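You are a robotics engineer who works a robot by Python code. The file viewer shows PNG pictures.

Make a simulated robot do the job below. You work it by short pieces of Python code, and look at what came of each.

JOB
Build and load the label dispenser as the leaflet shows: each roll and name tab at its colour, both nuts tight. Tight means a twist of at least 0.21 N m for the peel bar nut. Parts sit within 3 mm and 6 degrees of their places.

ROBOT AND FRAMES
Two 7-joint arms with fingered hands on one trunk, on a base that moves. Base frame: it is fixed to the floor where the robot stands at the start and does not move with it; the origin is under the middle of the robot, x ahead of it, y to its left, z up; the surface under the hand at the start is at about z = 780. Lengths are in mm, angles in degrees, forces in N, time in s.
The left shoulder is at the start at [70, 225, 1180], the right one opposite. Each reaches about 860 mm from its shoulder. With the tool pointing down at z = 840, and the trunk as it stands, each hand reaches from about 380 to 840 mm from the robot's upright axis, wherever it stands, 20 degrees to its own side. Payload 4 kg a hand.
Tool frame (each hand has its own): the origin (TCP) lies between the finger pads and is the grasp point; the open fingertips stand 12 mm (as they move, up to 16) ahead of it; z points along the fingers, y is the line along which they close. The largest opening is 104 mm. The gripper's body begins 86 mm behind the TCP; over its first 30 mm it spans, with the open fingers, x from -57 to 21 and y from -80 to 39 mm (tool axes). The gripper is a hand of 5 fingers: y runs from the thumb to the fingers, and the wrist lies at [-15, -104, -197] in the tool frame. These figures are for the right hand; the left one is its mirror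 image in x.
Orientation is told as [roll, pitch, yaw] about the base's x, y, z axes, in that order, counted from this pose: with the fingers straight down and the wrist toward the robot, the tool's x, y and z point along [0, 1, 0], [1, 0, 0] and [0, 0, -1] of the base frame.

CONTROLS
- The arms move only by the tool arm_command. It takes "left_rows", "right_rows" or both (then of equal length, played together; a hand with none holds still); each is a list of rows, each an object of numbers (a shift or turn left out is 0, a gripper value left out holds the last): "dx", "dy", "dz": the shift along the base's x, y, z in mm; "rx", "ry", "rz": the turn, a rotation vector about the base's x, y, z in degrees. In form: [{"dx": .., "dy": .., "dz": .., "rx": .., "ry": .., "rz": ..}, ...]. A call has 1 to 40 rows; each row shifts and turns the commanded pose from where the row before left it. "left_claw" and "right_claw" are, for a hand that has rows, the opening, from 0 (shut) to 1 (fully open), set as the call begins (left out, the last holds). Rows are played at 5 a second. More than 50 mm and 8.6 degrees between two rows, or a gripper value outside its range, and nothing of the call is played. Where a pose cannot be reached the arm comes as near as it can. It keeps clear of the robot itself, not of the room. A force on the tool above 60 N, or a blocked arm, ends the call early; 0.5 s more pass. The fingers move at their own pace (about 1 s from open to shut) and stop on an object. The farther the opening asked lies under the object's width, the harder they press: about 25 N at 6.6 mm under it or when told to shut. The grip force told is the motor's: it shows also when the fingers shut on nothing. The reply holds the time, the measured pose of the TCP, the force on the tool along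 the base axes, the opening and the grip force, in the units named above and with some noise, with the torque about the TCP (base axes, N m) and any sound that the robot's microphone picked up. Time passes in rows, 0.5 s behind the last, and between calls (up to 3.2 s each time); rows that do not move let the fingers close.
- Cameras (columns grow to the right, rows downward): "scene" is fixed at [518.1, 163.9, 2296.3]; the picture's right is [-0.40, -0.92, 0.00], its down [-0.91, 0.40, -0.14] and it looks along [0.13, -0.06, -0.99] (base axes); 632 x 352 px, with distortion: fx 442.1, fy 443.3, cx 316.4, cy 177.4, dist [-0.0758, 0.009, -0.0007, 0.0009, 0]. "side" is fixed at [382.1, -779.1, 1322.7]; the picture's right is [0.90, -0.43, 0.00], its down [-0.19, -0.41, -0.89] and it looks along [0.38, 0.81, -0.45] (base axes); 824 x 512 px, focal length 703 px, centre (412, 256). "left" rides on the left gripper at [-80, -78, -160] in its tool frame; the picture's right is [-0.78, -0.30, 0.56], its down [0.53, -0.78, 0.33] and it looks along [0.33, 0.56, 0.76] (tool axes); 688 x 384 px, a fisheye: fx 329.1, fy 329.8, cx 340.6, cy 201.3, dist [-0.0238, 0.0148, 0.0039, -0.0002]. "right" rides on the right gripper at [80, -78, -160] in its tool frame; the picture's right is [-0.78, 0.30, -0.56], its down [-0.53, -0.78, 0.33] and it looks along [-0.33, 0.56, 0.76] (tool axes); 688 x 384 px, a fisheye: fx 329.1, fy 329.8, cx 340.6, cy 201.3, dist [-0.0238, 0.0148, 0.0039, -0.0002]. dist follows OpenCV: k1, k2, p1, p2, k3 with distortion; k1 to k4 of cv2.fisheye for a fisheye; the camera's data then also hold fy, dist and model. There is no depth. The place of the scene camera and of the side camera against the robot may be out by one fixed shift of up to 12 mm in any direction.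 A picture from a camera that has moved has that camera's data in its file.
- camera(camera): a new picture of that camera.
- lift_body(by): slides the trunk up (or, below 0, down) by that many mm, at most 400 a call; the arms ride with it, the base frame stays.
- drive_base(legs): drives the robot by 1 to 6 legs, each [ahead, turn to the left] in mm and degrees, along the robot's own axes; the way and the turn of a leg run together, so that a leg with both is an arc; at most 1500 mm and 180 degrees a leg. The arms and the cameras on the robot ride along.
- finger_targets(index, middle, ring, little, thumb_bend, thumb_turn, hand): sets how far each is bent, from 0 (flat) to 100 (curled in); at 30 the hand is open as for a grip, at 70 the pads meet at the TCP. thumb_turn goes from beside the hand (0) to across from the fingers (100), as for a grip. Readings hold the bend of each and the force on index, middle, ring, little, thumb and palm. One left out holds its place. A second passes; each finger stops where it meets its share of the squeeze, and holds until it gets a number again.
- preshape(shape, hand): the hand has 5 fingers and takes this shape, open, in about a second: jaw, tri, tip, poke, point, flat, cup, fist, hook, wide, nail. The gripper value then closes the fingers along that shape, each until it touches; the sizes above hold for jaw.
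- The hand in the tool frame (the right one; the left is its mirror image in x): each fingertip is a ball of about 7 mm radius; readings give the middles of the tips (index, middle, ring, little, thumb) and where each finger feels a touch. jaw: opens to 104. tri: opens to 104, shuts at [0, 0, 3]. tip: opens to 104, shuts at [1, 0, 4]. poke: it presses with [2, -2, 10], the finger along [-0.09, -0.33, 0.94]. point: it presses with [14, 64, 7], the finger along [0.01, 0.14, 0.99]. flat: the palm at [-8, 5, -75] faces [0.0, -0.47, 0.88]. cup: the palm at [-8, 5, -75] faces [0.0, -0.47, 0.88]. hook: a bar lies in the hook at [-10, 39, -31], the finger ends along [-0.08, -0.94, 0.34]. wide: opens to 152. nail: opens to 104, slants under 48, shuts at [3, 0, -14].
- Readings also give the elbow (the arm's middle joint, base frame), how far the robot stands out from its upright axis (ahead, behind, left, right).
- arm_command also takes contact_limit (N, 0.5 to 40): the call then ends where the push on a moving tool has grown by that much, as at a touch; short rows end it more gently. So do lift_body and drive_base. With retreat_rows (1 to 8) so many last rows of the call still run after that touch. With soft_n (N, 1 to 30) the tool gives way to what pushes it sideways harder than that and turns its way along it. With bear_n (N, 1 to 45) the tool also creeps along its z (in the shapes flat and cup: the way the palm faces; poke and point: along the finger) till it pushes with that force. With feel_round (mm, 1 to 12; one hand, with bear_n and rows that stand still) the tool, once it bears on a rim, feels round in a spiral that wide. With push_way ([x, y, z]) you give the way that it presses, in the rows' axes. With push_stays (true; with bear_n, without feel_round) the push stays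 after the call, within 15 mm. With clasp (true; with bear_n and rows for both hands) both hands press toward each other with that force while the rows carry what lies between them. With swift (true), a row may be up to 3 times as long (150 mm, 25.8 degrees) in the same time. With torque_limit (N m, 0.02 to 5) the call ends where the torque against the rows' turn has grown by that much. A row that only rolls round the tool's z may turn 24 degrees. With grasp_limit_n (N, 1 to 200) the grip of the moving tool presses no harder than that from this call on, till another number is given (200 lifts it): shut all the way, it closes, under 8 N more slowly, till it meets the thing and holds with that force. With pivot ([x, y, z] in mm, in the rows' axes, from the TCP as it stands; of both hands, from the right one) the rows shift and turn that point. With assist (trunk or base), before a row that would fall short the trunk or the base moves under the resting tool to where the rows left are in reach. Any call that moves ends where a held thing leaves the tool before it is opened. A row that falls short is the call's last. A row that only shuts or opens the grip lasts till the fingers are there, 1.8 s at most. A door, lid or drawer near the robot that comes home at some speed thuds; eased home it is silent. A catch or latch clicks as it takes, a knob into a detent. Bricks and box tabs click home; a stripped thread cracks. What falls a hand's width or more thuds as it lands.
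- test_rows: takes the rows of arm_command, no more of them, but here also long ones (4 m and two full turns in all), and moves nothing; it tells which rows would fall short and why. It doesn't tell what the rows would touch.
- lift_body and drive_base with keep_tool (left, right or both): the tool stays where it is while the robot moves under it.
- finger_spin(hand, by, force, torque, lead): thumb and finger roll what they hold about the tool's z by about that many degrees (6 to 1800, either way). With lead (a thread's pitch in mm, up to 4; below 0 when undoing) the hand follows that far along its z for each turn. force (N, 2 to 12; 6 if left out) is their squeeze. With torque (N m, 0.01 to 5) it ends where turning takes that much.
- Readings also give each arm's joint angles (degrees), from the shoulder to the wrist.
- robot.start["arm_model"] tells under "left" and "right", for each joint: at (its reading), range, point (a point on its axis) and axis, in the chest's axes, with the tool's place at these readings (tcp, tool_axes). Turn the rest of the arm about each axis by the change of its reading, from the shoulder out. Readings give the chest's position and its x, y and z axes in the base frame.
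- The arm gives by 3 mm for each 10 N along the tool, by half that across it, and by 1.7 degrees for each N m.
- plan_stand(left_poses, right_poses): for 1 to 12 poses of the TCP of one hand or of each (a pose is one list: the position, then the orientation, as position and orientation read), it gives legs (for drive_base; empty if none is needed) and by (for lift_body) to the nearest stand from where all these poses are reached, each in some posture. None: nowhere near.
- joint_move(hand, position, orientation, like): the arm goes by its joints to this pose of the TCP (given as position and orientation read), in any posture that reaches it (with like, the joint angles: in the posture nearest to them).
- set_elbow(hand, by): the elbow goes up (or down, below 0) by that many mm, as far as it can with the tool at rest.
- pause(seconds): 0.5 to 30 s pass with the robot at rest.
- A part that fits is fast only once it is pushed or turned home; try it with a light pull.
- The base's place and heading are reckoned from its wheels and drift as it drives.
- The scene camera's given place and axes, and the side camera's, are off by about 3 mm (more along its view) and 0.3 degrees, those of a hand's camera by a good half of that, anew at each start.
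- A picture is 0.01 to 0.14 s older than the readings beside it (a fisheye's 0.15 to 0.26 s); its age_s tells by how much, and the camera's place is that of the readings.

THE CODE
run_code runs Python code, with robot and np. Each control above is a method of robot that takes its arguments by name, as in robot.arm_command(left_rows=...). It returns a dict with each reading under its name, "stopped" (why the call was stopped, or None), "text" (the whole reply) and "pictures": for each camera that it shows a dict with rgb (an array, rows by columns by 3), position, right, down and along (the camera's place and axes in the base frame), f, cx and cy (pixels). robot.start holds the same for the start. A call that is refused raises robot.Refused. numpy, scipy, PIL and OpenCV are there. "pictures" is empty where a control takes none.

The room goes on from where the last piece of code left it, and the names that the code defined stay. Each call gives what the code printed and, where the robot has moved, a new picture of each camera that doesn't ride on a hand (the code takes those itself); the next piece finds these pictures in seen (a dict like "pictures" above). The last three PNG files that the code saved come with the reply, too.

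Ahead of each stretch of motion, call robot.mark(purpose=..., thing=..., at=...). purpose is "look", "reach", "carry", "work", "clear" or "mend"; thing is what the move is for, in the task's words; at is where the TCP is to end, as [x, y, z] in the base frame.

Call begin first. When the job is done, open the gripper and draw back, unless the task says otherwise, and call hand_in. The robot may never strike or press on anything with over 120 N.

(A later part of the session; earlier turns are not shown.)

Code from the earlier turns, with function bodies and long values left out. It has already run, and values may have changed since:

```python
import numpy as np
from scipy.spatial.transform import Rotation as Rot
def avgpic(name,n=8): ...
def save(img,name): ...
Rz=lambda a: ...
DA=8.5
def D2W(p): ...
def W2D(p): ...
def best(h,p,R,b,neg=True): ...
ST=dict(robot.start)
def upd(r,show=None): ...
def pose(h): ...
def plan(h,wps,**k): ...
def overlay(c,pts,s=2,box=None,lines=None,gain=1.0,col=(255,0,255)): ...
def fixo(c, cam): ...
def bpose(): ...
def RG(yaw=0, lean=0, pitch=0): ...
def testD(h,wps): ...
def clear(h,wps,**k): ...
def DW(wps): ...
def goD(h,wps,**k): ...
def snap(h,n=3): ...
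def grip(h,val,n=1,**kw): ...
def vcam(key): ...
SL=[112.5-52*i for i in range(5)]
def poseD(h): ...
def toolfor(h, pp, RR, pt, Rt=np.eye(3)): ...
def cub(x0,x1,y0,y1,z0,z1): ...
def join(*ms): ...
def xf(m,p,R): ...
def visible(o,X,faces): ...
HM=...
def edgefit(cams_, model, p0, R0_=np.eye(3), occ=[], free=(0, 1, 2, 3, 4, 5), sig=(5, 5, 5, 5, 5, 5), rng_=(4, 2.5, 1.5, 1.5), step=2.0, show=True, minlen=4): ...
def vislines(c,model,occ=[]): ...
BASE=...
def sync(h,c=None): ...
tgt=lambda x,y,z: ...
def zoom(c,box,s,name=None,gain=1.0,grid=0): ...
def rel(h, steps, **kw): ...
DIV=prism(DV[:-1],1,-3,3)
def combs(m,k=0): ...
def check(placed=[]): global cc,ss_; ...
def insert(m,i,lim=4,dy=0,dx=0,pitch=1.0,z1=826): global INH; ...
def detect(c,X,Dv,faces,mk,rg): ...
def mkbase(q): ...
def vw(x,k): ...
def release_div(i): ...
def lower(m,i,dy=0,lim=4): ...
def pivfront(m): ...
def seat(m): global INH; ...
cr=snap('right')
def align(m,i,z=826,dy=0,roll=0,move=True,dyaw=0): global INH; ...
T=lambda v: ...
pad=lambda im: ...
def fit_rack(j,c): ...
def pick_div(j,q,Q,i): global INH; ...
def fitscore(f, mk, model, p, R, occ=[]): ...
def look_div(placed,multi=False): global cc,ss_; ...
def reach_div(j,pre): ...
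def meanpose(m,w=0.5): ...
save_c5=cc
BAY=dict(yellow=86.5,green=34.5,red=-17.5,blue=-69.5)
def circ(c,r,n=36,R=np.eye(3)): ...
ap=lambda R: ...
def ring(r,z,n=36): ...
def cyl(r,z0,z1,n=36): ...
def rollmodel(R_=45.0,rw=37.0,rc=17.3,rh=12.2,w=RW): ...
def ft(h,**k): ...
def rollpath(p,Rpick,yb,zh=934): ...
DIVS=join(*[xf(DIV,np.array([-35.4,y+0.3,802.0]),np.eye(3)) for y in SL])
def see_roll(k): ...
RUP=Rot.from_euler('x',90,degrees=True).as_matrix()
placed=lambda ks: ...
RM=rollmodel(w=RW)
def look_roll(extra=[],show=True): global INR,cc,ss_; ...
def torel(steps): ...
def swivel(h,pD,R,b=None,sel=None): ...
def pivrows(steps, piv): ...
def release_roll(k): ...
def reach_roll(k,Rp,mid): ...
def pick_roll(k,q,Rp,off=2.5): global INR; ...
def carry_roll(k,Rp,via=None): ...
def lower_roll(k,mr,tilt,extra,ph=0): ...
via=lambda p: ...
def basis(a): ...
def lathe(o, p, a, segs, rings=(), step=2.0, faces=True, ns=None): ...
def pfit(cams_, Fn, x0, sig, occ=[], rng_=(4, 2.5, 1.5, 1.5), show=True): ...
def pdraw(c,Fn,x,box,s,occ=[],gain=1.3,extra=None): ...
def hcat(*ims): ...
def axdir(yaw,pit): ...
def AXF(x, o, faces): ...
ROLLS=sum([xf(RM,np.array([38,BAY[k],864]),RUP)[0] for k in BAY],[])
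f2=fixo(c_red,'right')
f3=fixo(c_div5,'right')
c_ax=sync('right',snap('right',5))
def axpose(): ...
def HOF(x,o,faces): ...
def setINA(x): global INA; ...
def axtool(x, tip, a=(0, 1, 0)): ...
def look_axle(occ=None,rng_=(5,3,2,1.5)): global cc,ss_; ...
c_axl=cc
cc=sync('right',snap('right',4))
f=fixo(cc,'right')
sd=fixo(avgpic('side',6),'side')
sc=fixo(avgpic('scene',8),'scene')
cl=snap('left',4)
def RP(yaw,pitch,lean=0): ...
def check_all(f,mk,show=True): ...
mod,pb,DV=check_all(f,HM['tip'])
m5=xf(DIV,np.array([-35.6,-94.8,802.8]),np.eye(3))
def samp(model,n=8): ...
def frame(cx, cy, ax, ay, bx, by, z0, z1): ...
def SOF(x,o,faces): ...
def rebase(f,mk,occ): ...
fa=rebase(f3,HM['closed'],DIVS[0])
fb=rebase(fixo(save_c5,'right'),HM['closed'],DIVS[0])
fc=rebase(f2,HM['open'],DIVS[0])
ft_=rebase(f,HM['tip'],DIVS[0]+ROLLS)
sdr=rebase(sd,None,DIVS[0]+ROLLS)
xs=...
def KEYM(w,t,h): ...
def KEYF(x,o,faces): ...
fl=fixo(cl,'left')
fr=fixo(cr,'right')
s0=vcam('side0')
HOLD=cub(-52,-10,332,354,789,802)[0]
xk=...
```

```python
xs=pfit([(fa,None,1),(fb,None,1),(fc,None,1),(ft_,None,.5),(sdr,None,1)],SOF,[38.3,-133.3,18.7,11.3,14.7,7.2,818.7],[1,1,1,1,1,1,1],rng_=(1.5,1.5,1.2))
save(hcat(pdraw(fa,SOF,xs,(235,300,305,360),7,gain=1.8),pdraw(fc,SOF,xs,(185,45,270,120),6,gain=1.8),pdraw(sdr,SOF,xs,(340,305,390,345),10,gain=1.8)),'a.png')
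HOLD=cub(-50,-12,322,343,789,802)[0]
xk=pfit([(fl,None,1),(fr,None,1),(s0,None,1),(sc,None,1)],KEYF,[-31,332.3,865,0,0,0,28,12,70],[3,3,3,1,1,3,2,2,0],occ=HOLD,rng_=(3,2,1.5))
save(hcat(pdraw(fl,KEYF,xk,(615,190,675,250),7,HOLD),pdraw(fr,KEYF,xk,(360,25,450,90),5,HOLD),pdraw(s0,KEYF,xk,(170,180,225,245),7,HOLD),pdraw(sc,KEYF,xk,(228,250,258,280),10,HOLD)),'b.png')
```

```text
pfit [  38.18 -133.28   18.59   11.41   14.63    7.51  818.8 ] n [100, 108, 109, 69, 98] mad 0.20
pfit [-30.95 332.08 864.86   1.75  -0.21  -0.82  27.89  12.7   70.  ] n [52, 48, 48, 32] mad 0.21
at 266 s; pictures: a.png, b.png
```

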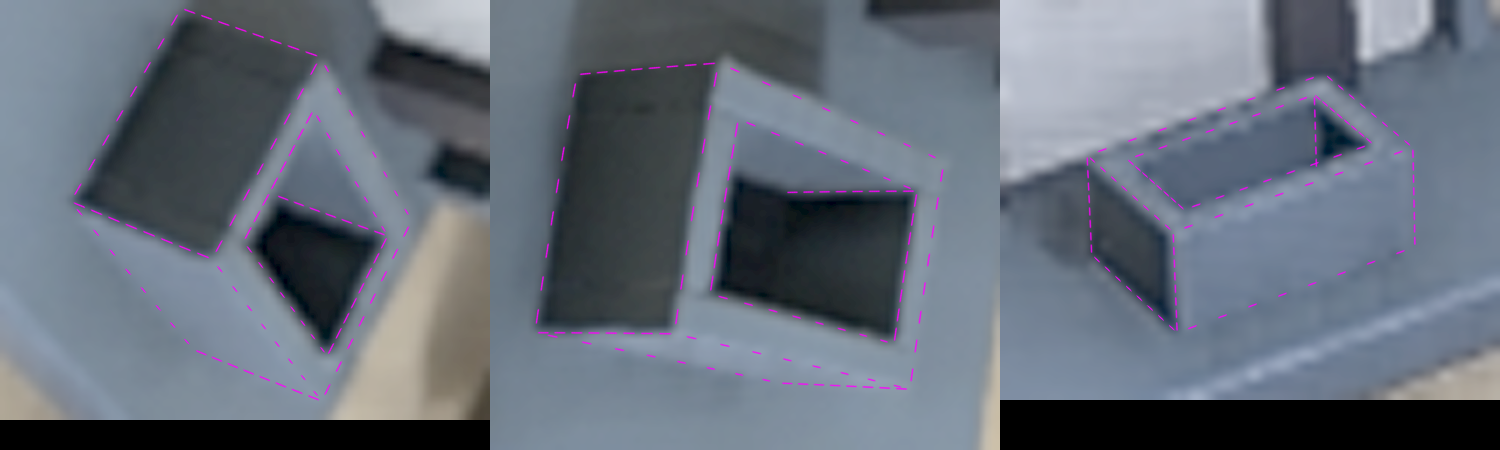

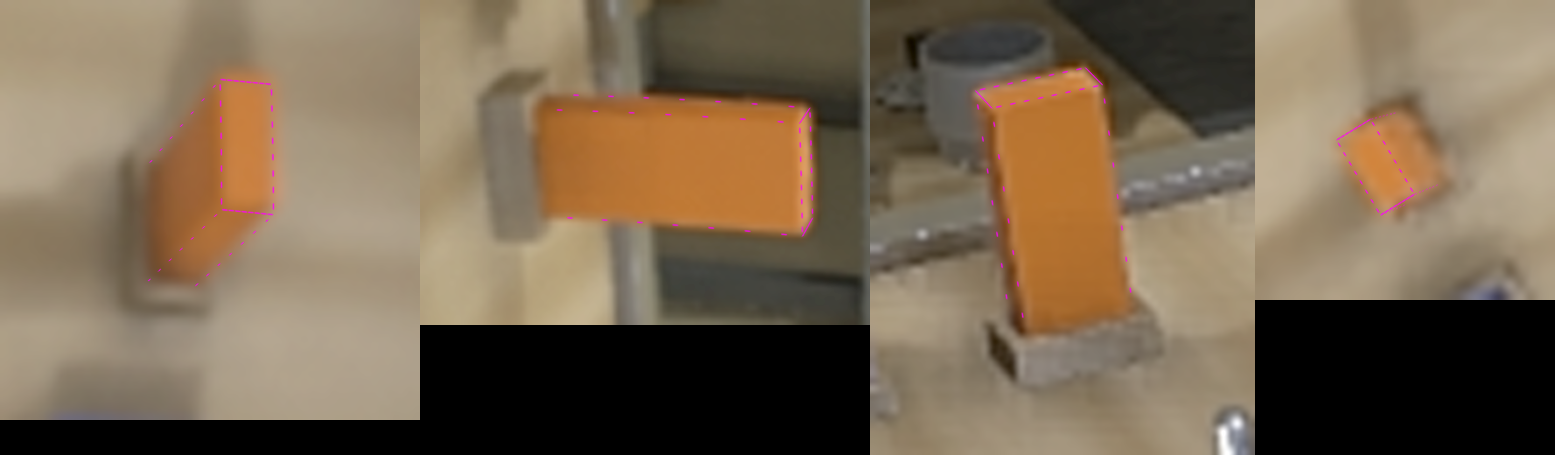

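```python
Rk=RG(0,10)
robot.mark(purpose='reach',thing='orange key',at=D2W([-31,332,854]).round().tolist())
upd(robot.lift_body(by=60,keep_tool='right'),'right');sync('right');print(ST['chest position'])
wp=[([10,110,945],Rk),([-27,300,915],Rk),([-31,326,892],Rk,20)]
t=robot.test_rows(right_rows=plan('right',DW(wp+[([-31,332,854],Rk)]),v=45))['text'].split('\nright fingertips')[0];print(t)
if 'every row' in t:
    goD('right',wp,claw=0.52,v=45,rnd=0.5,still=2);print(ST['right_fingertips'])
    ck=sync('right',snap('right',4));f=fixo(ck,'right');save(pdraw(f,KEYF,xk,(0,0,688,384),2,HOLD),'a.png')
```

```text
t 267.2 right D [  25.51 -135.18  937.3 ] ori [8.7  0.3  0.54] F [-0.21 -0.07 -0.1 ] M [-0.03  0.02 -0.04] w 97.1 gf 0.1 ff [0.0, 0.0, 0.0, 0.0, 0.1, 0.1] 
   q [-48.5, 11.4, 35.1, 135.6, 24.8, -58.3, 27.3] elb [286.3, -247.2, 1121.3] stopped None
[176.7, 75.6, 1345.0]
every row is in reach
t 270.9 right D [-29.71 327.44 893.5 ] ori [ 9.9  -0.3  -0.06] F [-0.56  0.29 -0.5 ] M [-0.   -0.03  0.02] w 53.7 gf 0.0 ff [0.1, 0.0, 0.0, 0.0, 0.1, 0.1] 
   q [13.0, -0.2, -44.3, 94.7, -26.7, -89.5, 82.5] elb [438.3, 46.6, 1026.8] stopped None
[[0.2, 33.4, 4.0], [-9.2, -4.3, -47.4], [-25.1, -7.3, -54.6], [-37.1, -7.8, -61.5], [-0.4, -34.9, 3.0]]
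at 271 s; pictures: scene, side, a.png
```

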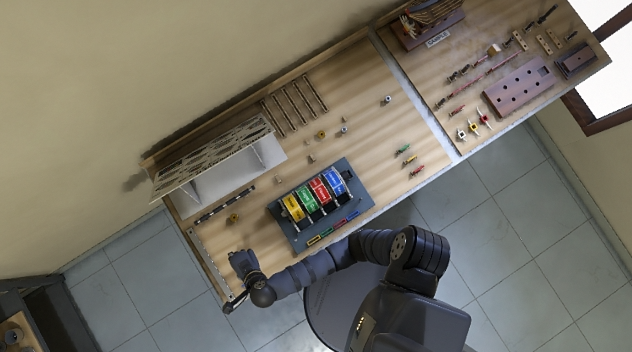

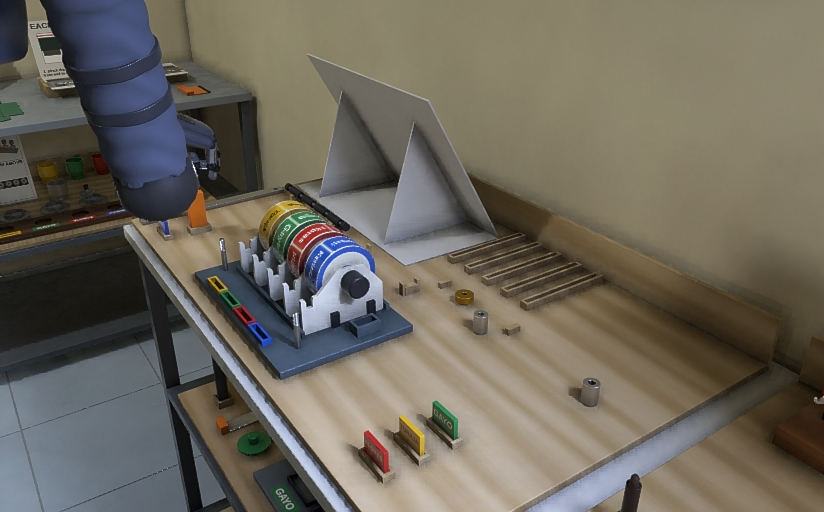

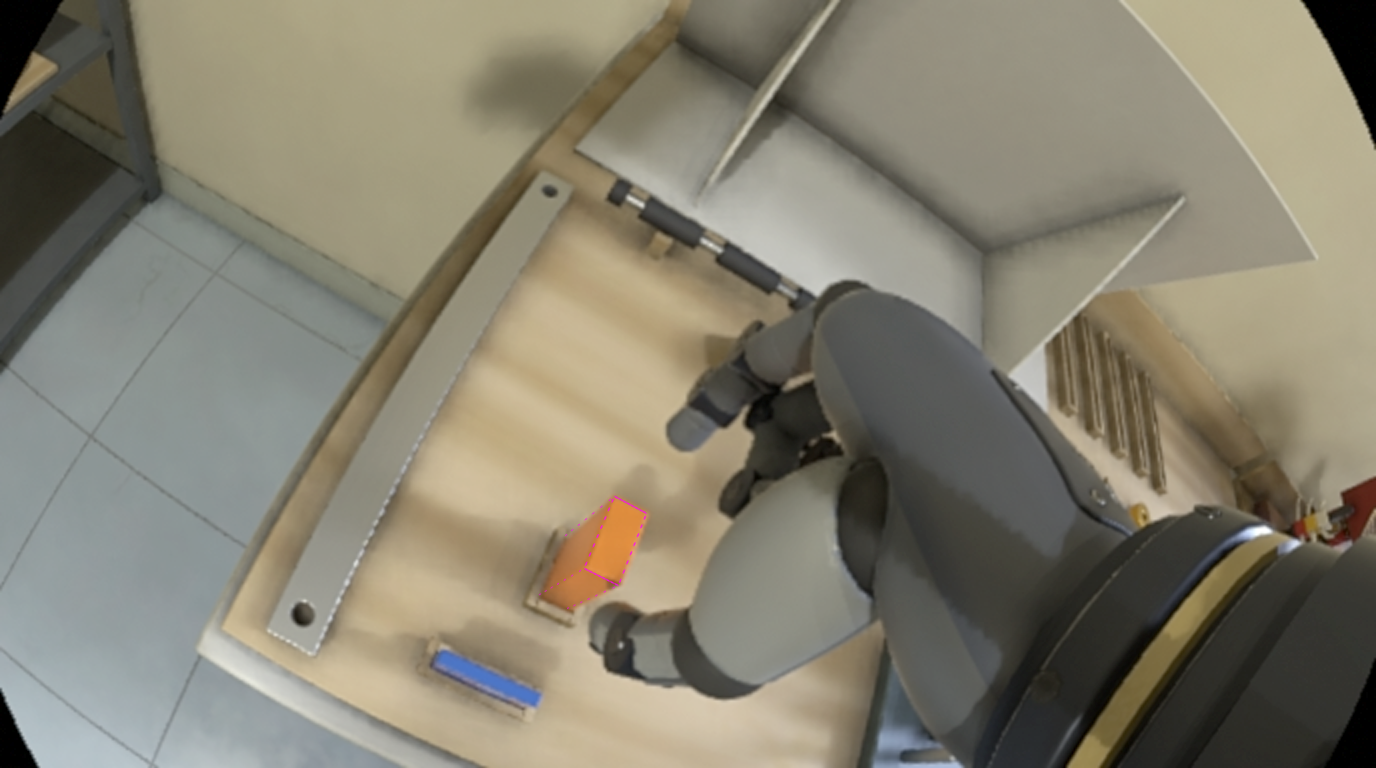

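```python
xk2=pfit([(f,HM['half'],1)],KEYF,xk,[2,2,.6,1,.5,1.5,.3,.3,0],occ=HOLD,rng_=(3,2,1.5))
Qk=Rot.from_rotvec(np.radians(xk2[3:6])).as_matrix();g=xk2[:3]+Qk@[0,0,-14]-(Rz(-DA)@Rk)@[0.3,-0.5,3.5]
goD('right',[(g+[0,-1,14],Rk,14),(g,Rk,10)],rnd=0.4,still=1,show=False)
grip('right',0.0,grasp_limit_n=16);print(ST['right_touch'])
sync('right');p,R=poseD('right');INK=(R.T@(xk2[:3]-p),R.T@Qk)
KH=74.5
def keytool(pk,Qk,bot): return toolfor('right',pk,Qk,np.array(bot,float)+[0,0,KH])
pt,Rt=keytool(xk2[:3],Qk,[38.2,-137,829])
robot.mark(purpose='carry',thing='orange key',at=D2W(pt-[0,-4,26]).round().tolist())
wp=[(p+[0,0,20],None,12),(p+[5,-25,90],None),([5,170,990],Rt),([25,-110,992],Rt),(pt+[0,-6,70],Rt),(pt+[0,-2,15],Rt,25),(pt,Rt,10)]
t=robot.test_rows(right_rows=plan('right',DW(wp+[(pt-[0,0,26],Rt)]),v=42))['text'].split('\nright fingertips')[0];print(t)
```

```text
pfit [-30.72 331.51 864.87   1.02  -0.15  -0.62  27.84  12.83  70.  ] n [46] mad 0.20
t 274.2 right D [-29.81 328.77 855.3 ] ori [10.1   0.2  -0.16] F [ 0.33 -0.46 -0.3 ] M [-0.01  0.02  0.01] w 22.9 gf 15.8 ff [14.3, 0.1, 0.1, 0.0, 14.2, 0.0] 
   q [12.0, -0.4, -44.3, 88.4, -27.4, -83.4, 85.8] elb [434.1, 45.6, 1029.5] stopped None
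  tips [[0.0, 15.6, 4.0], [-9.0, -3.2, -51.6], [-26.3, -7.0, -60.4], [-36.3, -8.4, -65.9], [-0.2, -21.0, 2.8]]
[[-0.5, 11.7, 4.1], None, None, None, [-0.2, -15.9, 3.4]]
right hand would fall short: row 11, 12, 13, 14 (row 11: joint 4 at its end (1 is at the shoulder); short by 9.0 mm and 0.0 degrees; another posture of the arm reaches the last pose; with assist the robot looks for a place from which the rows are in reach)
at 274 s; pictures: scene, side
```

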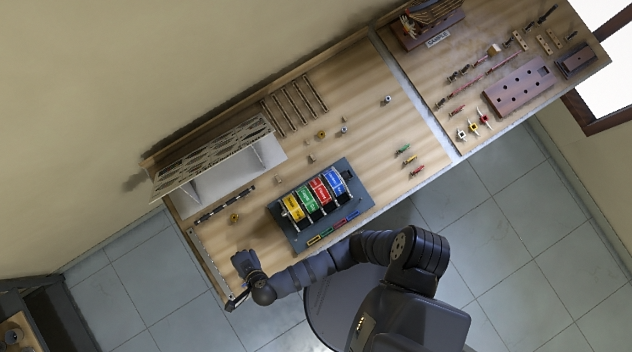

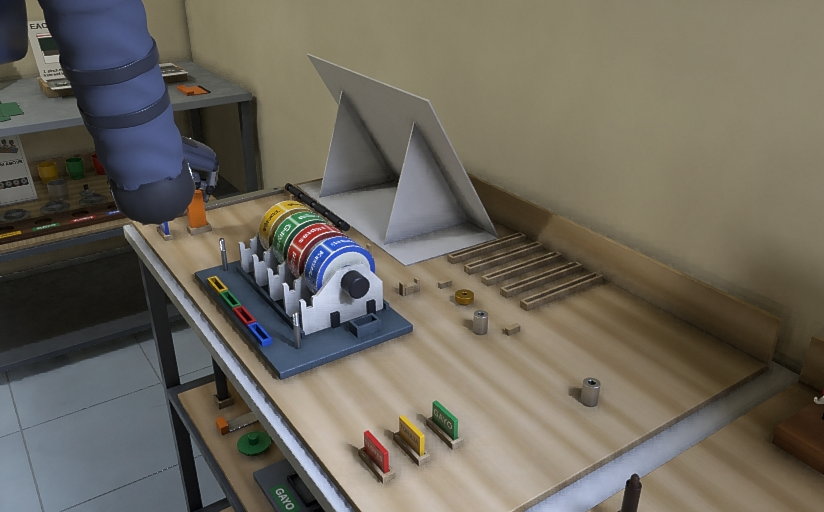

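```python
wp=[(p+[0,0,20],None,12),(p+[20,-25,55],None),([118,175,925],Rt),([120,-125,925],Rt),(pt+[25,-14,22],Rt),(pt+[0,-2,8],Rt,20),(pt,Rt,8)]
t=robot.test_rows(right_rows=plan('right',DW(wp+[(pt-[0,0,26],Rt)]),v=42))['text'].split('\nright fingertips')[0];print(t);clear('right',DW(wp))
SOC=frame(38.2,-133.3,18.6,11.4,14.63,7.5,803,818.8)
KNOB=[F@RUP.T+[37.5,-110,865] for F in cyl(15.2,-12.3,12.3,16)[0]]
HM['key']=np.array([(688,262),(570,258),(520,200),(470,150),(425,135),(400,150),(355,175),(322,225),(335,238),(360,235),(360,255),(345,278),(300,275),(295,300),(340,325),(360,340),(400,330),(436,303),(452,345),(480,384),(688,384)],float)
def look_key():
    global cc,ss_,INK
    cc=sync('right',snap('right',4));f=fixo(cc,'right');ss_=avgpic('side',4);sd=fixo(ss_,'side');p,R=poseD('right')
    pk,Qk=p+R@INK[0],R@INK[1];oc=DIVS[0]+ROLLS+KNOB;KM=KEYM(27.9,12.8,KH)
    oc2=oc+xf(KM,pk,Qk)[0]
    cams_=[]
    for c,mk in [(f,HM['key']),(sd,None)]:
        pb,_=edgefit([(c,mk,1)],join(BASE,SOC,SOC,SOC),[0,0,0],occ=oc2,free=(0,1),sig=(2,2,1,1,1,.3),rng_=(3,2,1.5),show=False);g=dict(c);g['position']=c['position']-Rz(DA)@pb;cams_.append((g,mk,1));print('cam shift',pb)
        if c is f: pb0=pb
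    q,Q=edgefit(cams_,KM,pk-pb0,Qk,occ=oc+SOC[0],sig=(2,2,2,3,3,3),rng_=(5,3,2,1.5))
    INK=(R.T@(q+pb0-p),R.T@Q);print('bottom',q+Q@[0,0,-KH],'top',q)
    mod=join(xf(KM,q,Q),SOC)
    save(hcat(overlay(cams_[0][0],None,6,(240,215,370,345),vislines(cams_[0][0],mod,oc),1.6),overlay(cams_[1][0],None,7,(325,245,410,350),vislines(cams_[1][0],mod,oc),1.4)),'a.png')
    return q,Q,pb0
if 'every row' in t:
    goD('right',wp,v=42,rnd=0.45,still=3);print(ST['right_mean force'],ST['right_touch']);mk_=look_key()
```

```text
every row is in reach
rows 21 min leaflet,wall clearance, lowest z [ 92.17 274.03 847.49] [11 14  0]
t 279.0 right D [  40.04 -141.29  892.8 ] ori [8.9  0.5  0.34] F [ 0.4  -0.06  0.  ] M [-0.01 -0.02 -0.02] w 22.8 gf 15.8 ff [14.3, 0.0, 0.0, 0.1, 14.2, 0.1] 
   q [-57.0, 32.3, 22.7, 126.2, 12.9, -43.8, 56.8] elb [366.4, -316.1, 1183.2] stopped None
[-0.27, 0.02, -0.15] [[0.2, 12.1, 3.8], None, None, None, [-0.2, -16.1, 2.7]]
cam shift [ 0.25 -1.22  0.  ]
cam shift [0.06 3.29 0.  ]
fit [  37.68 -139.04  900.5 ] rot [-0.91 -0.49  0.71] d [-1.13 -1.58 -1.14 -0.72 -0.69  0.88] n [103, 166] mad 0.21
bottom [  38.32 -140.22  826.01] top [  37.68 -139.04  900.5 ]
at 279 s; pictures: scene, side, a.png
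```

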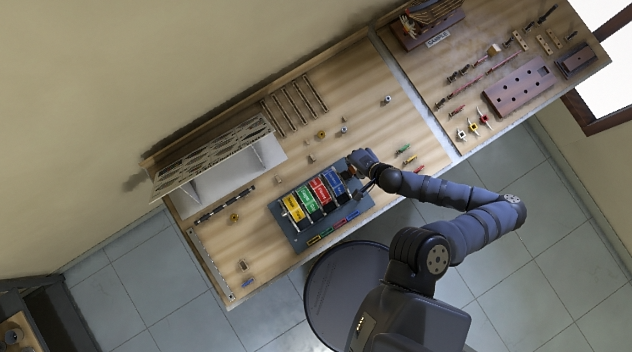

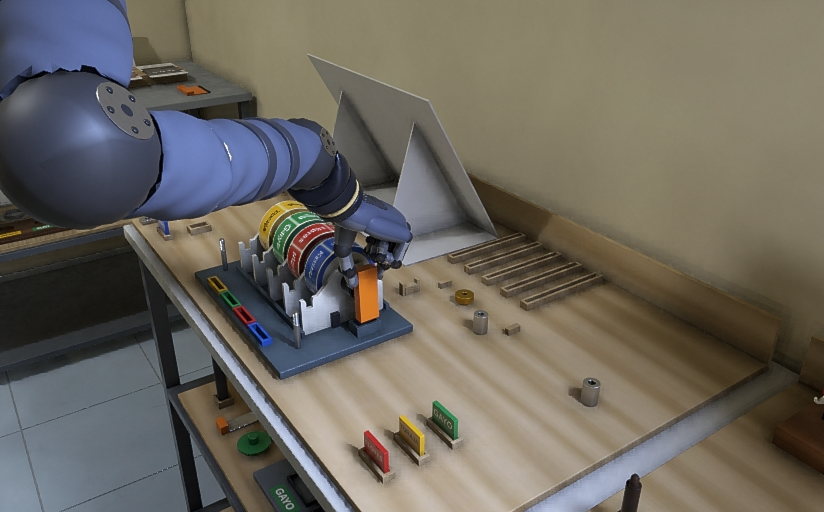

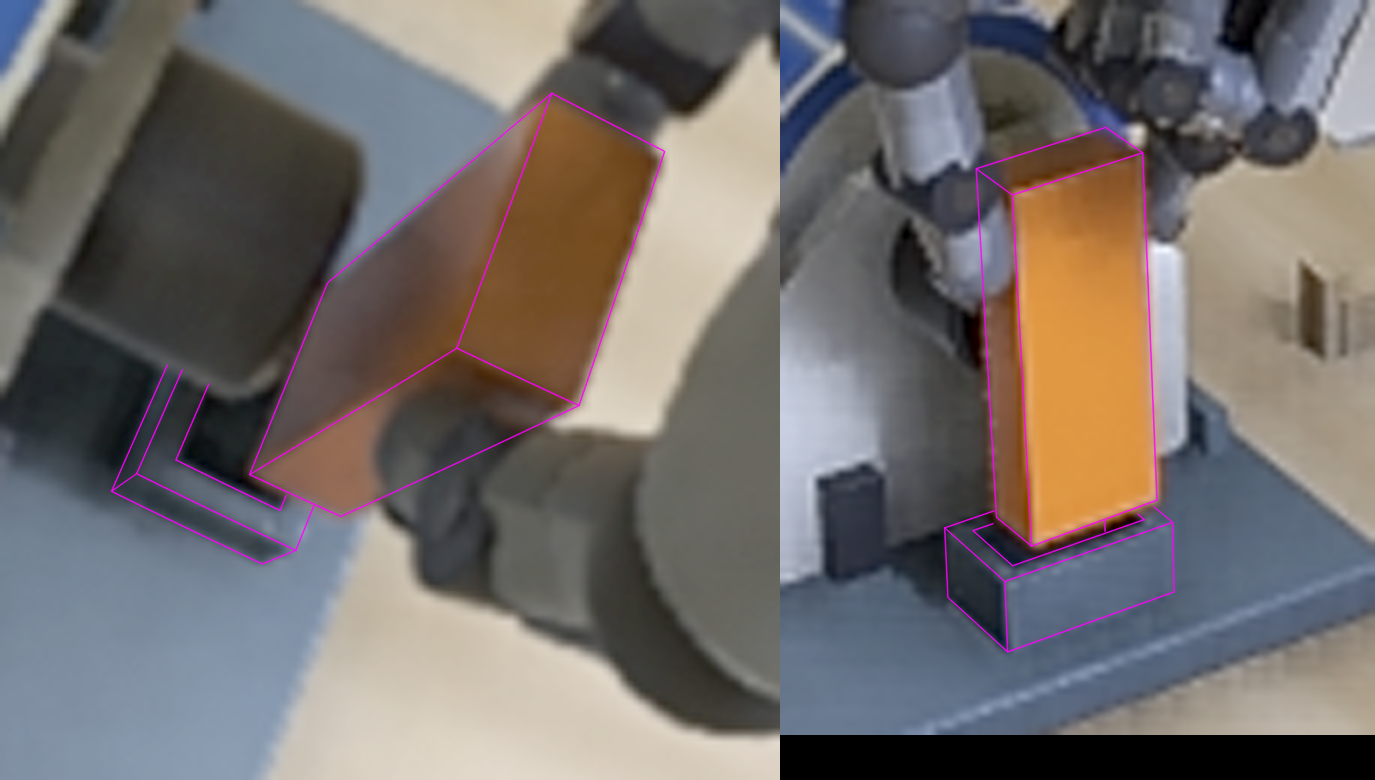

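```python
rel('right',[(0,3,-0.5),(-0.1,2.9,-2),(0,1,-2),(0,0,0),(0,0,0)]);mk_=look_key()
```

```text
t 280.1 right D [  39.58 -133.83  888.8 ] ori [8.9  0.5  0.34] F [-0.11 -0.08 -0.7 ] M [-0.01  0.03 -0.01] w 22.8 gf 15.9 ff [14.2, 0.1, 0.0, 0.0, 14.2, 0.0] 
   q [-55.2, 31.7, 21.2, 125.8, 11.7, -44.5, 56.8] elb [368.1, -311.3, 1174.5] stopped None
cam shift [ 1.28 -0.08  0.  ]
cam shift [0.04 3.33 0.  ]
fit [  37.88 -132.    895.74] rot [-0.95 -0.3   1.13] d [ 0.46 -0.15 -1.77 -0.06  0.29  0.38] n [70, 161] mad 0.18
bottom [  38.29 -133.23  821.25] top [  37.88 -132.    895.74]
at 280 s; pictures: scene, side, a.png
```

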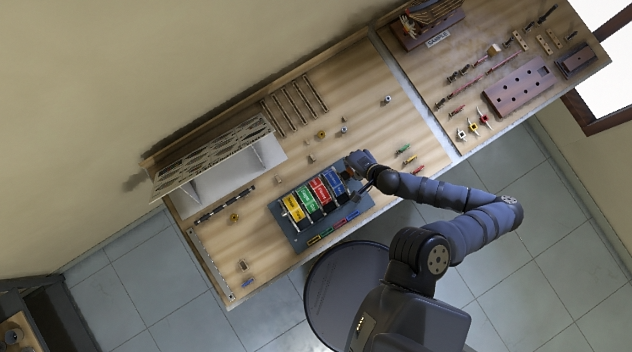

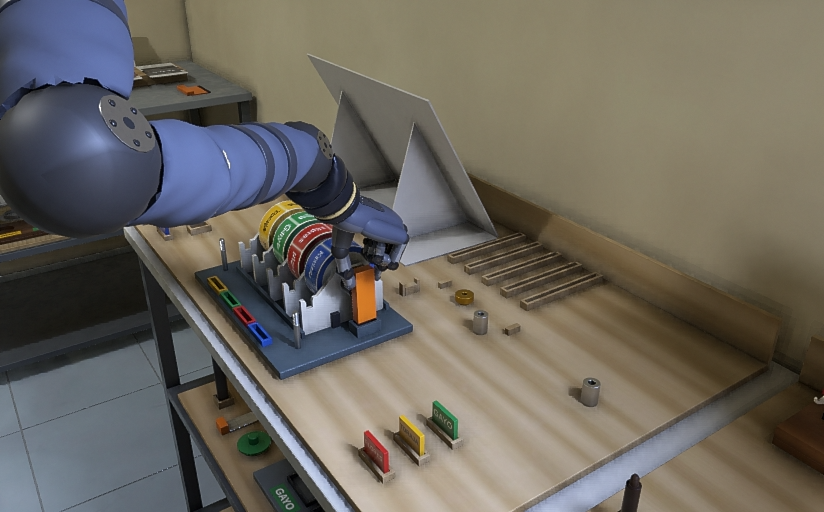

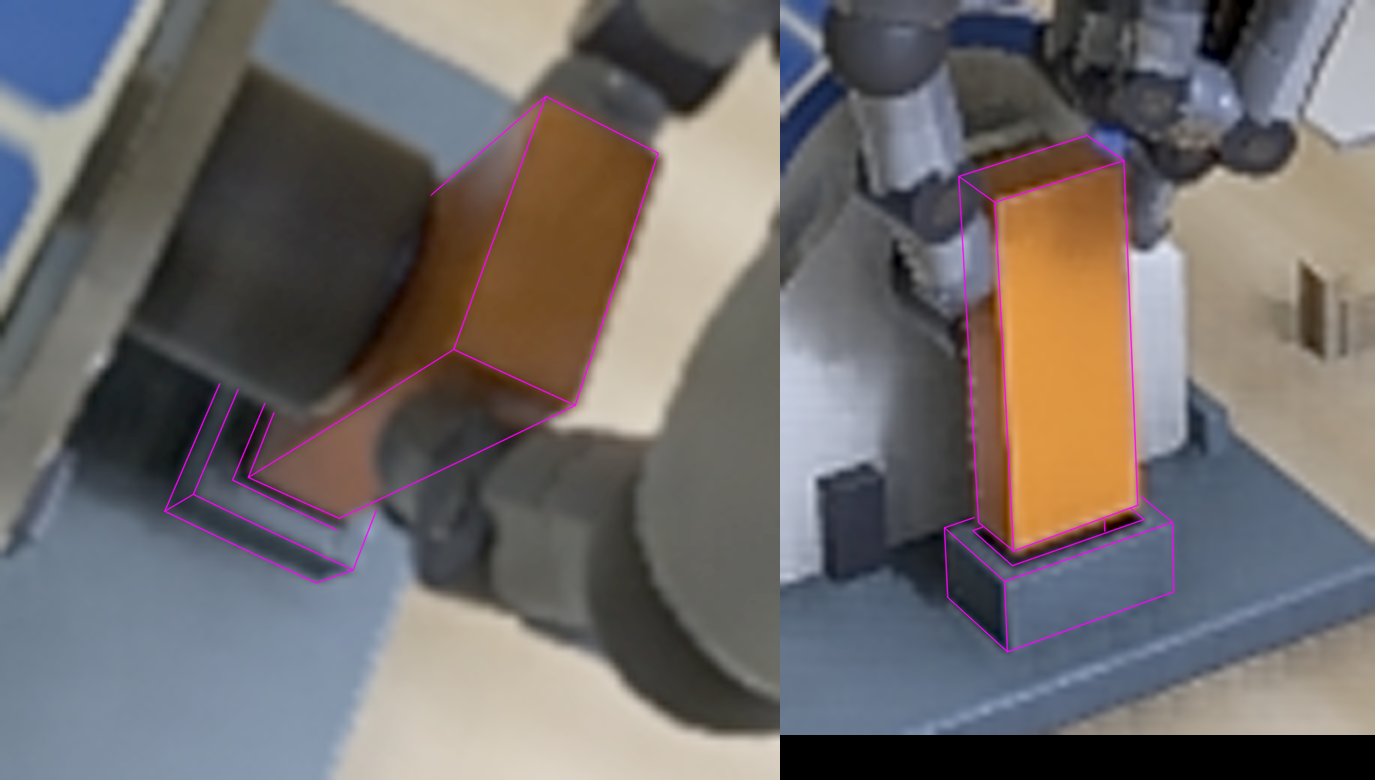

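```python
r=rel('right',[(0,0,-1.5,0,0,-0.4),(0,0,-1.5,0,0,-0.4),(0,0,-2)]+[(0,-0.15,-3)]*3+[(0,0,-2)]*4,contact_limit=3)
upd(robot.pause(seconds=0.5));print('meanF',np.array(ST['right_mean force'])@Rz(DA));mk_=look_key()
```

```text
t 282.8 right D [  39.13 -134.16  868.8 ] ori [ 8.9   0.6  -0.16] F [-0.78 -0.49  1.4 ] M [ 0.   -0.05 -0.03] w 22.7 gf 15.9 ff [15.1, 0.0, 0.0, 0.0, 14.6, 0.1] 
   q [-53.1, 30.1, 19.1, 122.7, 9.8, -42.9, 56.4] elb [368.6, -301.0, 1163.0] stopped stopped in row 10 (right hand): the force on the tool changed by as much as was asked; the commanded pose now lies on the row's line, as far along as the tool got
meanF [ 0.35 -0.32  1.52]
cam shift [-0.41  0.04  0.  ]
cam shift [0.08 3.29 0.  ]
fit [  37.82 -131.85  877.04] rot [-1.29 -0.12 -0.81] d [-0.15  0.09  1.35 -0.34  0.06 -1.5 ] n [51, 120] mad 0.25
bottom [  37.96 -133.52  802.56] top [  37.82 -131.85  877.04]
at 283 s; pictures: scene, side, a.png
```

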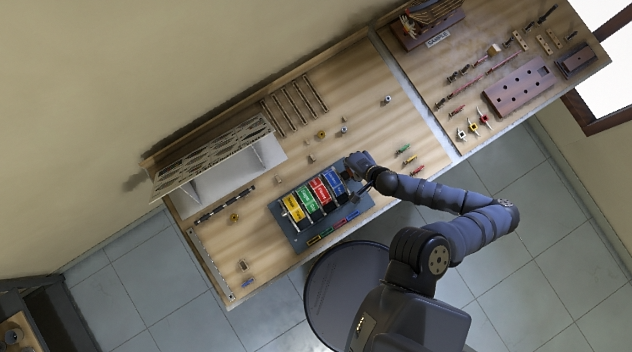

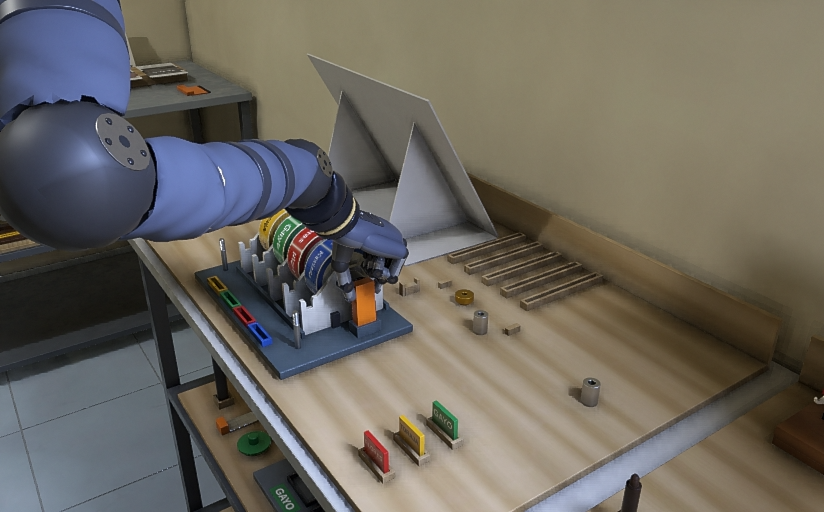

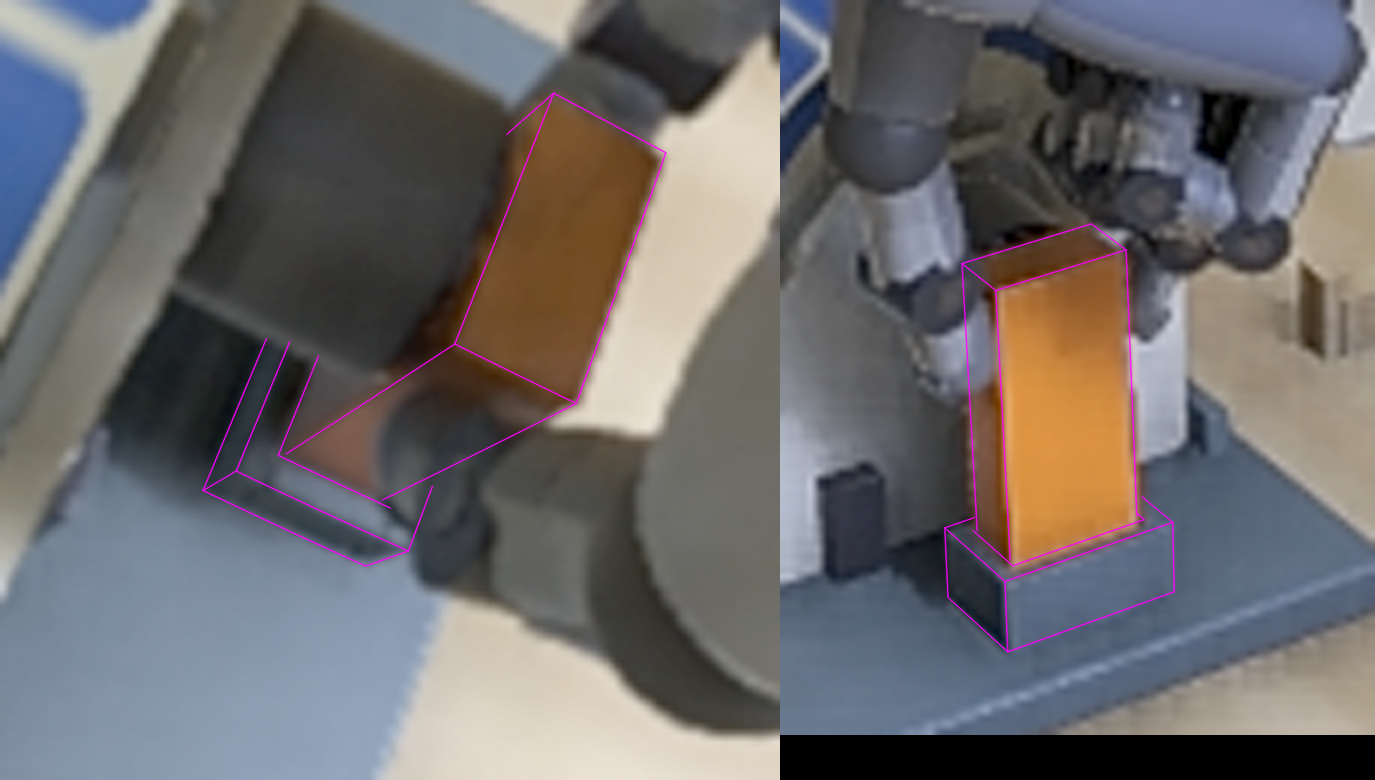

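```python
def ROF(x,o,faces):
    # centre (3), yaw, pitch, r, neck r, neck length, cap length
    r,rn,ln,lc=x[5:9];segs=[];rings=[];N=[-104,-52,0,52,104]
    for a,b in zip(N[:-1],N[1:]): segs.append((a+ln/2,b-ln/2,r,r,12));rings+=[(a+ln/2,r,12),(b-ln/2,r,12)]
    for a in N: segs.append((a-ln/2,a+ln/2,rn,rn,3))
    segs+=[(104+ln/2,104+ln/2+lc,r,r,4),(-104-ln/2-lc,-104-ln/2,r,r,4)];rings+=[(s*(104+ln/2+d),r,12) for s in(1,-1) for d in(0,lc)]
    return lathe(o,x[:3],axdir(x[3],x[4]),segs,rings,faces=faces)
fk=fixo(ck,'right');fax=fixo(c_ax,'right');sd=fixo(avgpic('side',6),'side');sc=fixo(avgpic('scene',8),'scene')
xr=pfit([(fk,HM['half'],1),(fax,HM['half'],1),(fl,None,1),(sc,None,1),(s0,None,1)],ROF,[173.5,279,812,0,0,7.5,3.5,11,9],[3,3,4,1,.2,1,1,2,2],rng_=(4,3,2,1.5))
save(np.vstack([hcat(pdraw(fk,ROF,xr,(295,80,415,160),6),pdraw(fax,ROF,xr,(0,55,135,165),4.4))[:,:1300],hcat(pdraw(s0,ROF,xr,(275,175,365,240),7),pdraw(sc,ROF,xr,(185,178,265,232),8.5))[:,:1300]]),'a.png')
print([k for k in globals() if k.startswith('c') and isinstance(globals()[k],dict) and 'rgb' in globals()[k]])
```

```text
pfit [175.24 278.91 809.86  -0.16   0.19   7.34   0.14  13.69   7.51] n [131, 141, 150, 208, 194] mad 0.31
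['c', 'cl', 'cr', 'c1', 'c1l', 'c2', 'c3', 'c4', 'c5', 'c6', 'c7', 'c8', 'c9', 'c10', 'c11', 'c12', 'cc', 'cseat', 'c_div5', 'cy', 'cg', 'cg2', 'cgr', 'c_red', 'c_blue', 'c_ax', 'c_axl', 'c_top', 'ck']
at 283 s; pictures: a.png
```

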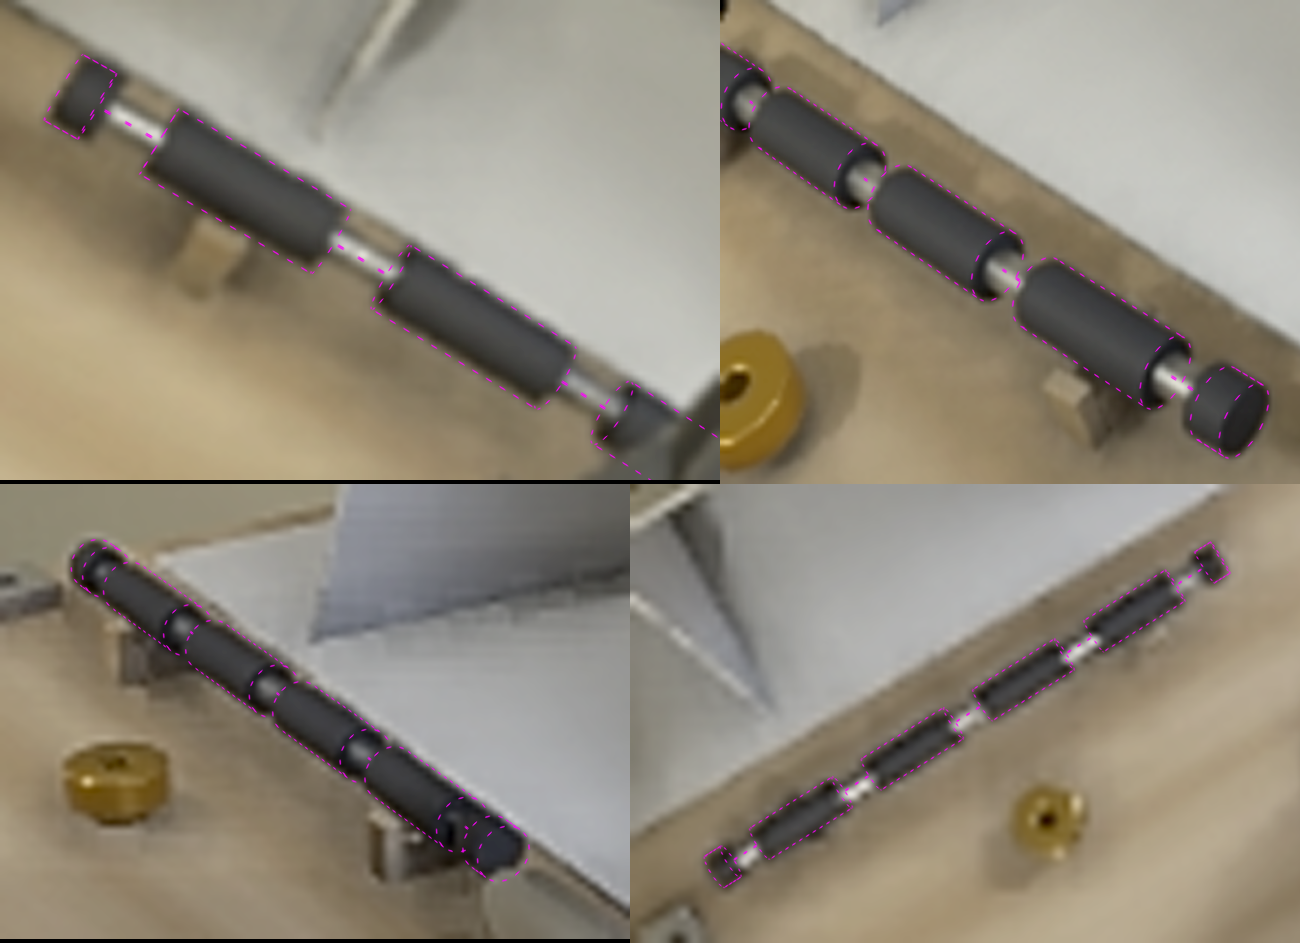

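```python
xr=pfit([(fk,HM['half'],1),(fax,HM['half'],1),(fl,None,1),(sc,None,1),(s0,None,1)],ROF,[175.2,278.9,810,0,0,7.2,4,13.5,8],[3,3,4,1,0,.5,0,1,1],rng_=(2,1.5))
p,R=poseD('right');R1_=RP(0,8);R2_=RP(0,56)
wp=[(p+[0,0,50],None),([120,-60,940],RP(0,4,4)),([165,200,900],R1_),([175,305,860],R1_),([175,305,813],R1_),([175,305,850],R1_),([90,250,930],RP(0,25)),([-10,110,950],RP(0,45)),([-40,34.5,900],R2_),([-25,34.5,848],R2_)]
testD('right',wp)
swivel('right',[-25,34.5,848],R2_,sel=lambda q:q[5]>0 or q[5]<0) if False else None
r=best('right',D2W([-25,34.5,848]),R2_,bpose(),neg=False);print(r[0],r[1],r[2].round(0),W2D(r[3]))
print(ST['chest position'],[ (k,ST[k]) for k in ST if 'stand' in k or 'out' in k])
```

```text
pfit [175.13 278.83 810.18  -0.3    0.     7.33   4.    13.31   7.99] n [113, 142, 143, 200, 198] mad 0.30
Traceback (most recent call last):
  File "code145", line 4, in <module>
    testD('right',wp)
    ~~~~~^^^^^^^^^^^^
  File "code24", line 6, in testD
    r=robot.test_rows(**{h+'_rows':longrows(h,[(D2W(a),b) for a,b in wps])});print(r['text'].split('\n'+h+' fingertips')[0])
                                   ~~~~~~~~^^^^^^^^^^^^^^^^^^^^^^^^^^^^^^^
  File "code24", line 4, in longrows
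    p,R=pose(h);return torows(p,R,[(np.array(a,float),b) for a,b in wps])
                       ~~~~~~^^^^^^^^^^^^^^^^^^^^^^^^^^^^^^^^^^^^^^^^^^^^
  File "code14", line 31, in torows
    d=q-p;r=np.degrees(Rot.from_matrix(Q@R.T).as_rotvec());rows.append(dict(zip(['dx','dy','dz','rx','ry','rz'],[round(float(a),3) for a in (*d,*r)])));p,R=q,Q
                                       ~^~~~
ValueError: matmul: Input operand 0 does not have enough dimensions (has 0, gufunc core with signature (n?,k),(k,m?)->(n?,m?) requires 1)
at 283 s; pictures: none, as the robot has not moved
```

```python
wp[0]=(p+[0,0,50],pose('right')[1])
testD('right',wp)
r=best('right',D2W([-25,34.5,848]),R2_,bpose(),neg=False);print(r[0],r[1],r[2].round(0),W2D(r[3]))
print(ST['chest position'],[ (k,ST[k]) for k in ST if 'stand' in k or 'out' in k])
swivel('right',[-25,34.5,848],R2_,sel=lambda q:q[5]<0 or abs(q[4])<90)
```

```text
every row is in reach
34.94386984291441 489.3341932740277 [ -28.   13.  -33.   88. -107.  -80.  124.] [-304.45 -224.88 1054.77]
[176.4, 75.7, 1348.1] [('stands out', [604.0, 270.0, 507.0, 498.0]), ("right joints allow a turn about the tool's z of", [110.0, -30.0]), ('right hand out of reach, approached as far as the arm can', 'row 7 (row 7: joint 4 at its end (1 is at the shoulder); short by 11.0 mm and 0.0 degrees)')]
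[ -36.   -6.  -10.   88. -132.  -61.  135.] [-394. -168. 1071.] 17
[ -36.   -9.   -7.   88. -137.  -59.  138.] [-406. -155. 1074.] 13
[ -37.  -13.   -3.   88. -142.  -57.  141.] [-416. -140. 1078.] 10
[ -37.  -16.    1.   88. -147.  -54.  144.] [-425. -125. 1082.] 7
[ -36.  -19.    4.   88. -153.  -53.  148.] [-432. -109. 1086.] 3
[ -36.  -23.    8.   88. -159.  -51.  152.] [-438.  -93. 1090.] 0
[  -2.   30.  -77.   88.  -74. -112.  123.] [-147. -212. 1053.] 3
[  -6.   29.  -72.   88.  -78. -108.  122.] [-163. -220. 1052.] 6
[  -9.   28.  -66.   88.  -82. -105.  122.] [-180. -225. 1051.] 10
[ -13.   26.  -61.   88.  -85. -101.  121.] [-197. -230. 1050.] 13
[-16.  25. -56.  88. -89. -98. 121.] [-215. -233. 1050.] 17
[-19.  23. -51.  88. -93. -94. 121.] [-233. -234. 1050.] 20
[-22.  20. -46.  88. -96. -91. 122.] [-251. -234. 1051.] 24
[ -24.   18.  -42.   88. -100.  -87.  122.] [-269. -233. 1052.] 28
[ -26.   15.  -37.   88. -103.  -83.  123.] [-287. -230. 1053.] 31
[ -28.   13.  -33.   88. -107.  -80.  124.] [-304. -225. 1055.] 34
[ -30.   10.  -29.   88. -110.  -77.  125.] [-321. -219. 1057.] 32
[ -32.    7.  -25.   88. -114.  -73.  126.] [-338. -211. 1059.] 29
[ -33.    4.  -21.   88. -118.  -70.  128.] [-353. -202. 1061.] 26
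[ -34.    1.  -18.   88. -123.  -67.  130.] [-368. -192. 1064.] 23
[ -35.   -3.  -14.   88. -127.  -64.  132.] [-381. -181. 1067.] 20
[-36.  -6. -10.  88.  48.  61. -45.] [-394. -168. 1071.] 17
[-36.  -9.  -7.  88.  43.  59. -42.] [-406. -155. 1074.] 13
[-37. -13.  -3.  88.  38.  57. -39.] [-416. -140. 1078.] 10
[-37. -16.   1.  88.  33.  54. -36.] [-425. -125. 1082.] 7
[-36. -19.   4.  88.  27.  53. -32.] [-432. -109. 1086.] 3
[-36. -23.   8.  88.  21.  51. -28.] [-438.  -93. 1090.] 0
[-19.  23. -51.  88.  87.  94. -59.] [-233. -234. 1050.] 20
[-22.  20. -46.  88.  84.  91. -58.] [-251. -234. 1051.] 24
[-24.  18. -42.  88.  80.  87. -58.] [-269. -233. 1052.] 28
[-26.  15. -37.  88.  77.  83. -57.] [-287. -230. 1053.] 31
[-28.  13. -33.  88.  73.  80. -56.] [-304. -225. 1055.] 34
[-30.  10. -29.  88.  70.  77. -55.] [-321. -219. 1057.] 32
[-32.   7. -25.  88.  66.  73. -54.] [-338. -211. 1059.] 29
[-33.   4. -21.  88.  62.  70. -52.] [-353. -202. 1061.] 26
[-34.   1. -18.  88.  57.  67. -50.] [-368. -192. 1064.] 23
[-35.  -3. -14.  88.  53.  64. -48.] [-381. -181. 1067.] 20
at 283 s; pictures: scene, side
```

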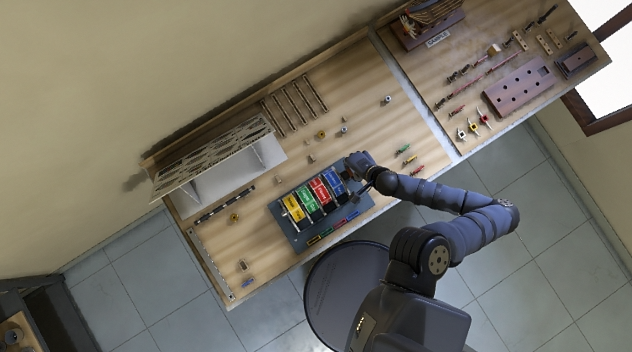

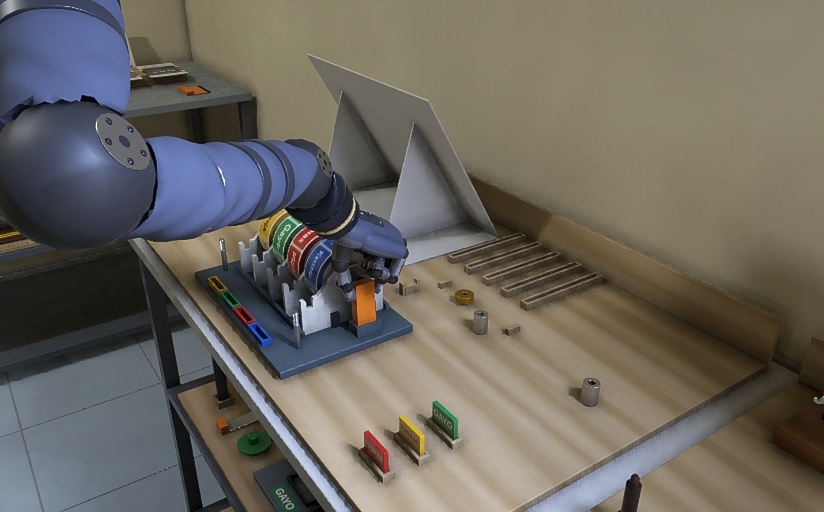

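```python
p,R=poseD('right')
robot.mark(purpose='clear',thing='orange key',at=D2W(p+[10,0,62]).round().tolist())
rows=[{},{}]+plan('right',DW([(p+[0,-2,25],None,14),(p+[14,0,64],RG(0,7))]),v=30,rnd=0.4)
upd(robot.arm_command(right_rows=rows,right_claw=0.42,grasp_limit_n=200),'right')
robot.mark(purpose='reach',thing='roller',at=D2W([175,305,813]).round().tolist())
upd(robot.preshape(shape='tri',hand='right'),'right');print(ST['right_fingertips'],ST['right_bend']);sync('right')
wp=[([110,-30,942],RP(0,3,4)),([125,190,920],R1_),([170,300,868],R1_),([171.5,304,850],R1_,15)]
t=robot.test_rows(right_rows=plan('right',DW(wp),v=45))['text'].split('\nright fingertips')[0];print(t);clear('right',DW(wp))
if 'every row' in t:
    goD('right',wp,claw=0.36,v=45,rnd=0.5,still=2);print(ST['right_fingertips'])
    cro=sync('right',snap('right',4));f=fixo(cro,'right');save(pdraw(f,ROF,xr,(0,0,688,384),2),'a.png')
```

```text
t 285.7 right D [  52.52 -132.    934.3 ] ori [ 7.2  -0.2  -0.26] F [ 0.04 -0.41 -0.5 ] M [-0.03  0.    0.01] w 42.8 gf 0.0 ff [0.0, 0.0, 0.0, 0.0, 0.0, 0.0] 
   q [-56.3, 34.3, 26.7, 132.5, 15.3, -52.5, 56.9] elb [381.9, -315.6, 1183.2] stopped None
t 286.6 right D [  51.55 -131.75  932.9 ] ori [ 7.3  -0.2  -0.06] F [0.57 0.42 0.6 ] M [0.   0.02 0.03] w 94.6 gf 0.1 ff [0.1, 0.0, 0.0, 0.1, 0.1, 0.1] 
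   q [-56.3, 34.2, 26.6, 132.3, 15.3, -52.4, 56.9] elb [380.1, -317.4, 1183.9] stopped None
[[6.7, 55.8, 3.8], [-9.5, 51.8, 4.1], [-25.8, -6.9, -55.1], [-36.3, -8.2, -62.9], [-0.3, -57.8, 1.6]] [32.0, 35.0, 95.0, 96.0, 33.0, 98.0]
every row is in reach
rows 15 min leaflet,wall clearance, lowest z [ 93.49 227.43 837.38] [12 14 14]
t 290.3 right D [173.57 301.83 854.2 ] ori [-0.3  -8.    0.14] F [-0.24 -0.27  0.6 ] M [-0.04 -0.01  0.  ] w 38.3 gf 0.0 ff [0.1, 0.2, 0.1, 0.0, 0.0, 0.1] 
   q [29.8, 4.8, -36.5, 64.2, -22.6, -72.1, 75.6] elb [521.5, 89.3, 1069.0] stopped None
[[9.6, 26.3, 3.3], [-9.2, 25.5, 3.5], [-25.8, -6.9, -55.1], [-36.0, -8.2, -61.0], [-0.1, -27.2, 3.0]]
at 290 s; pictures: scene, side, a.png
```

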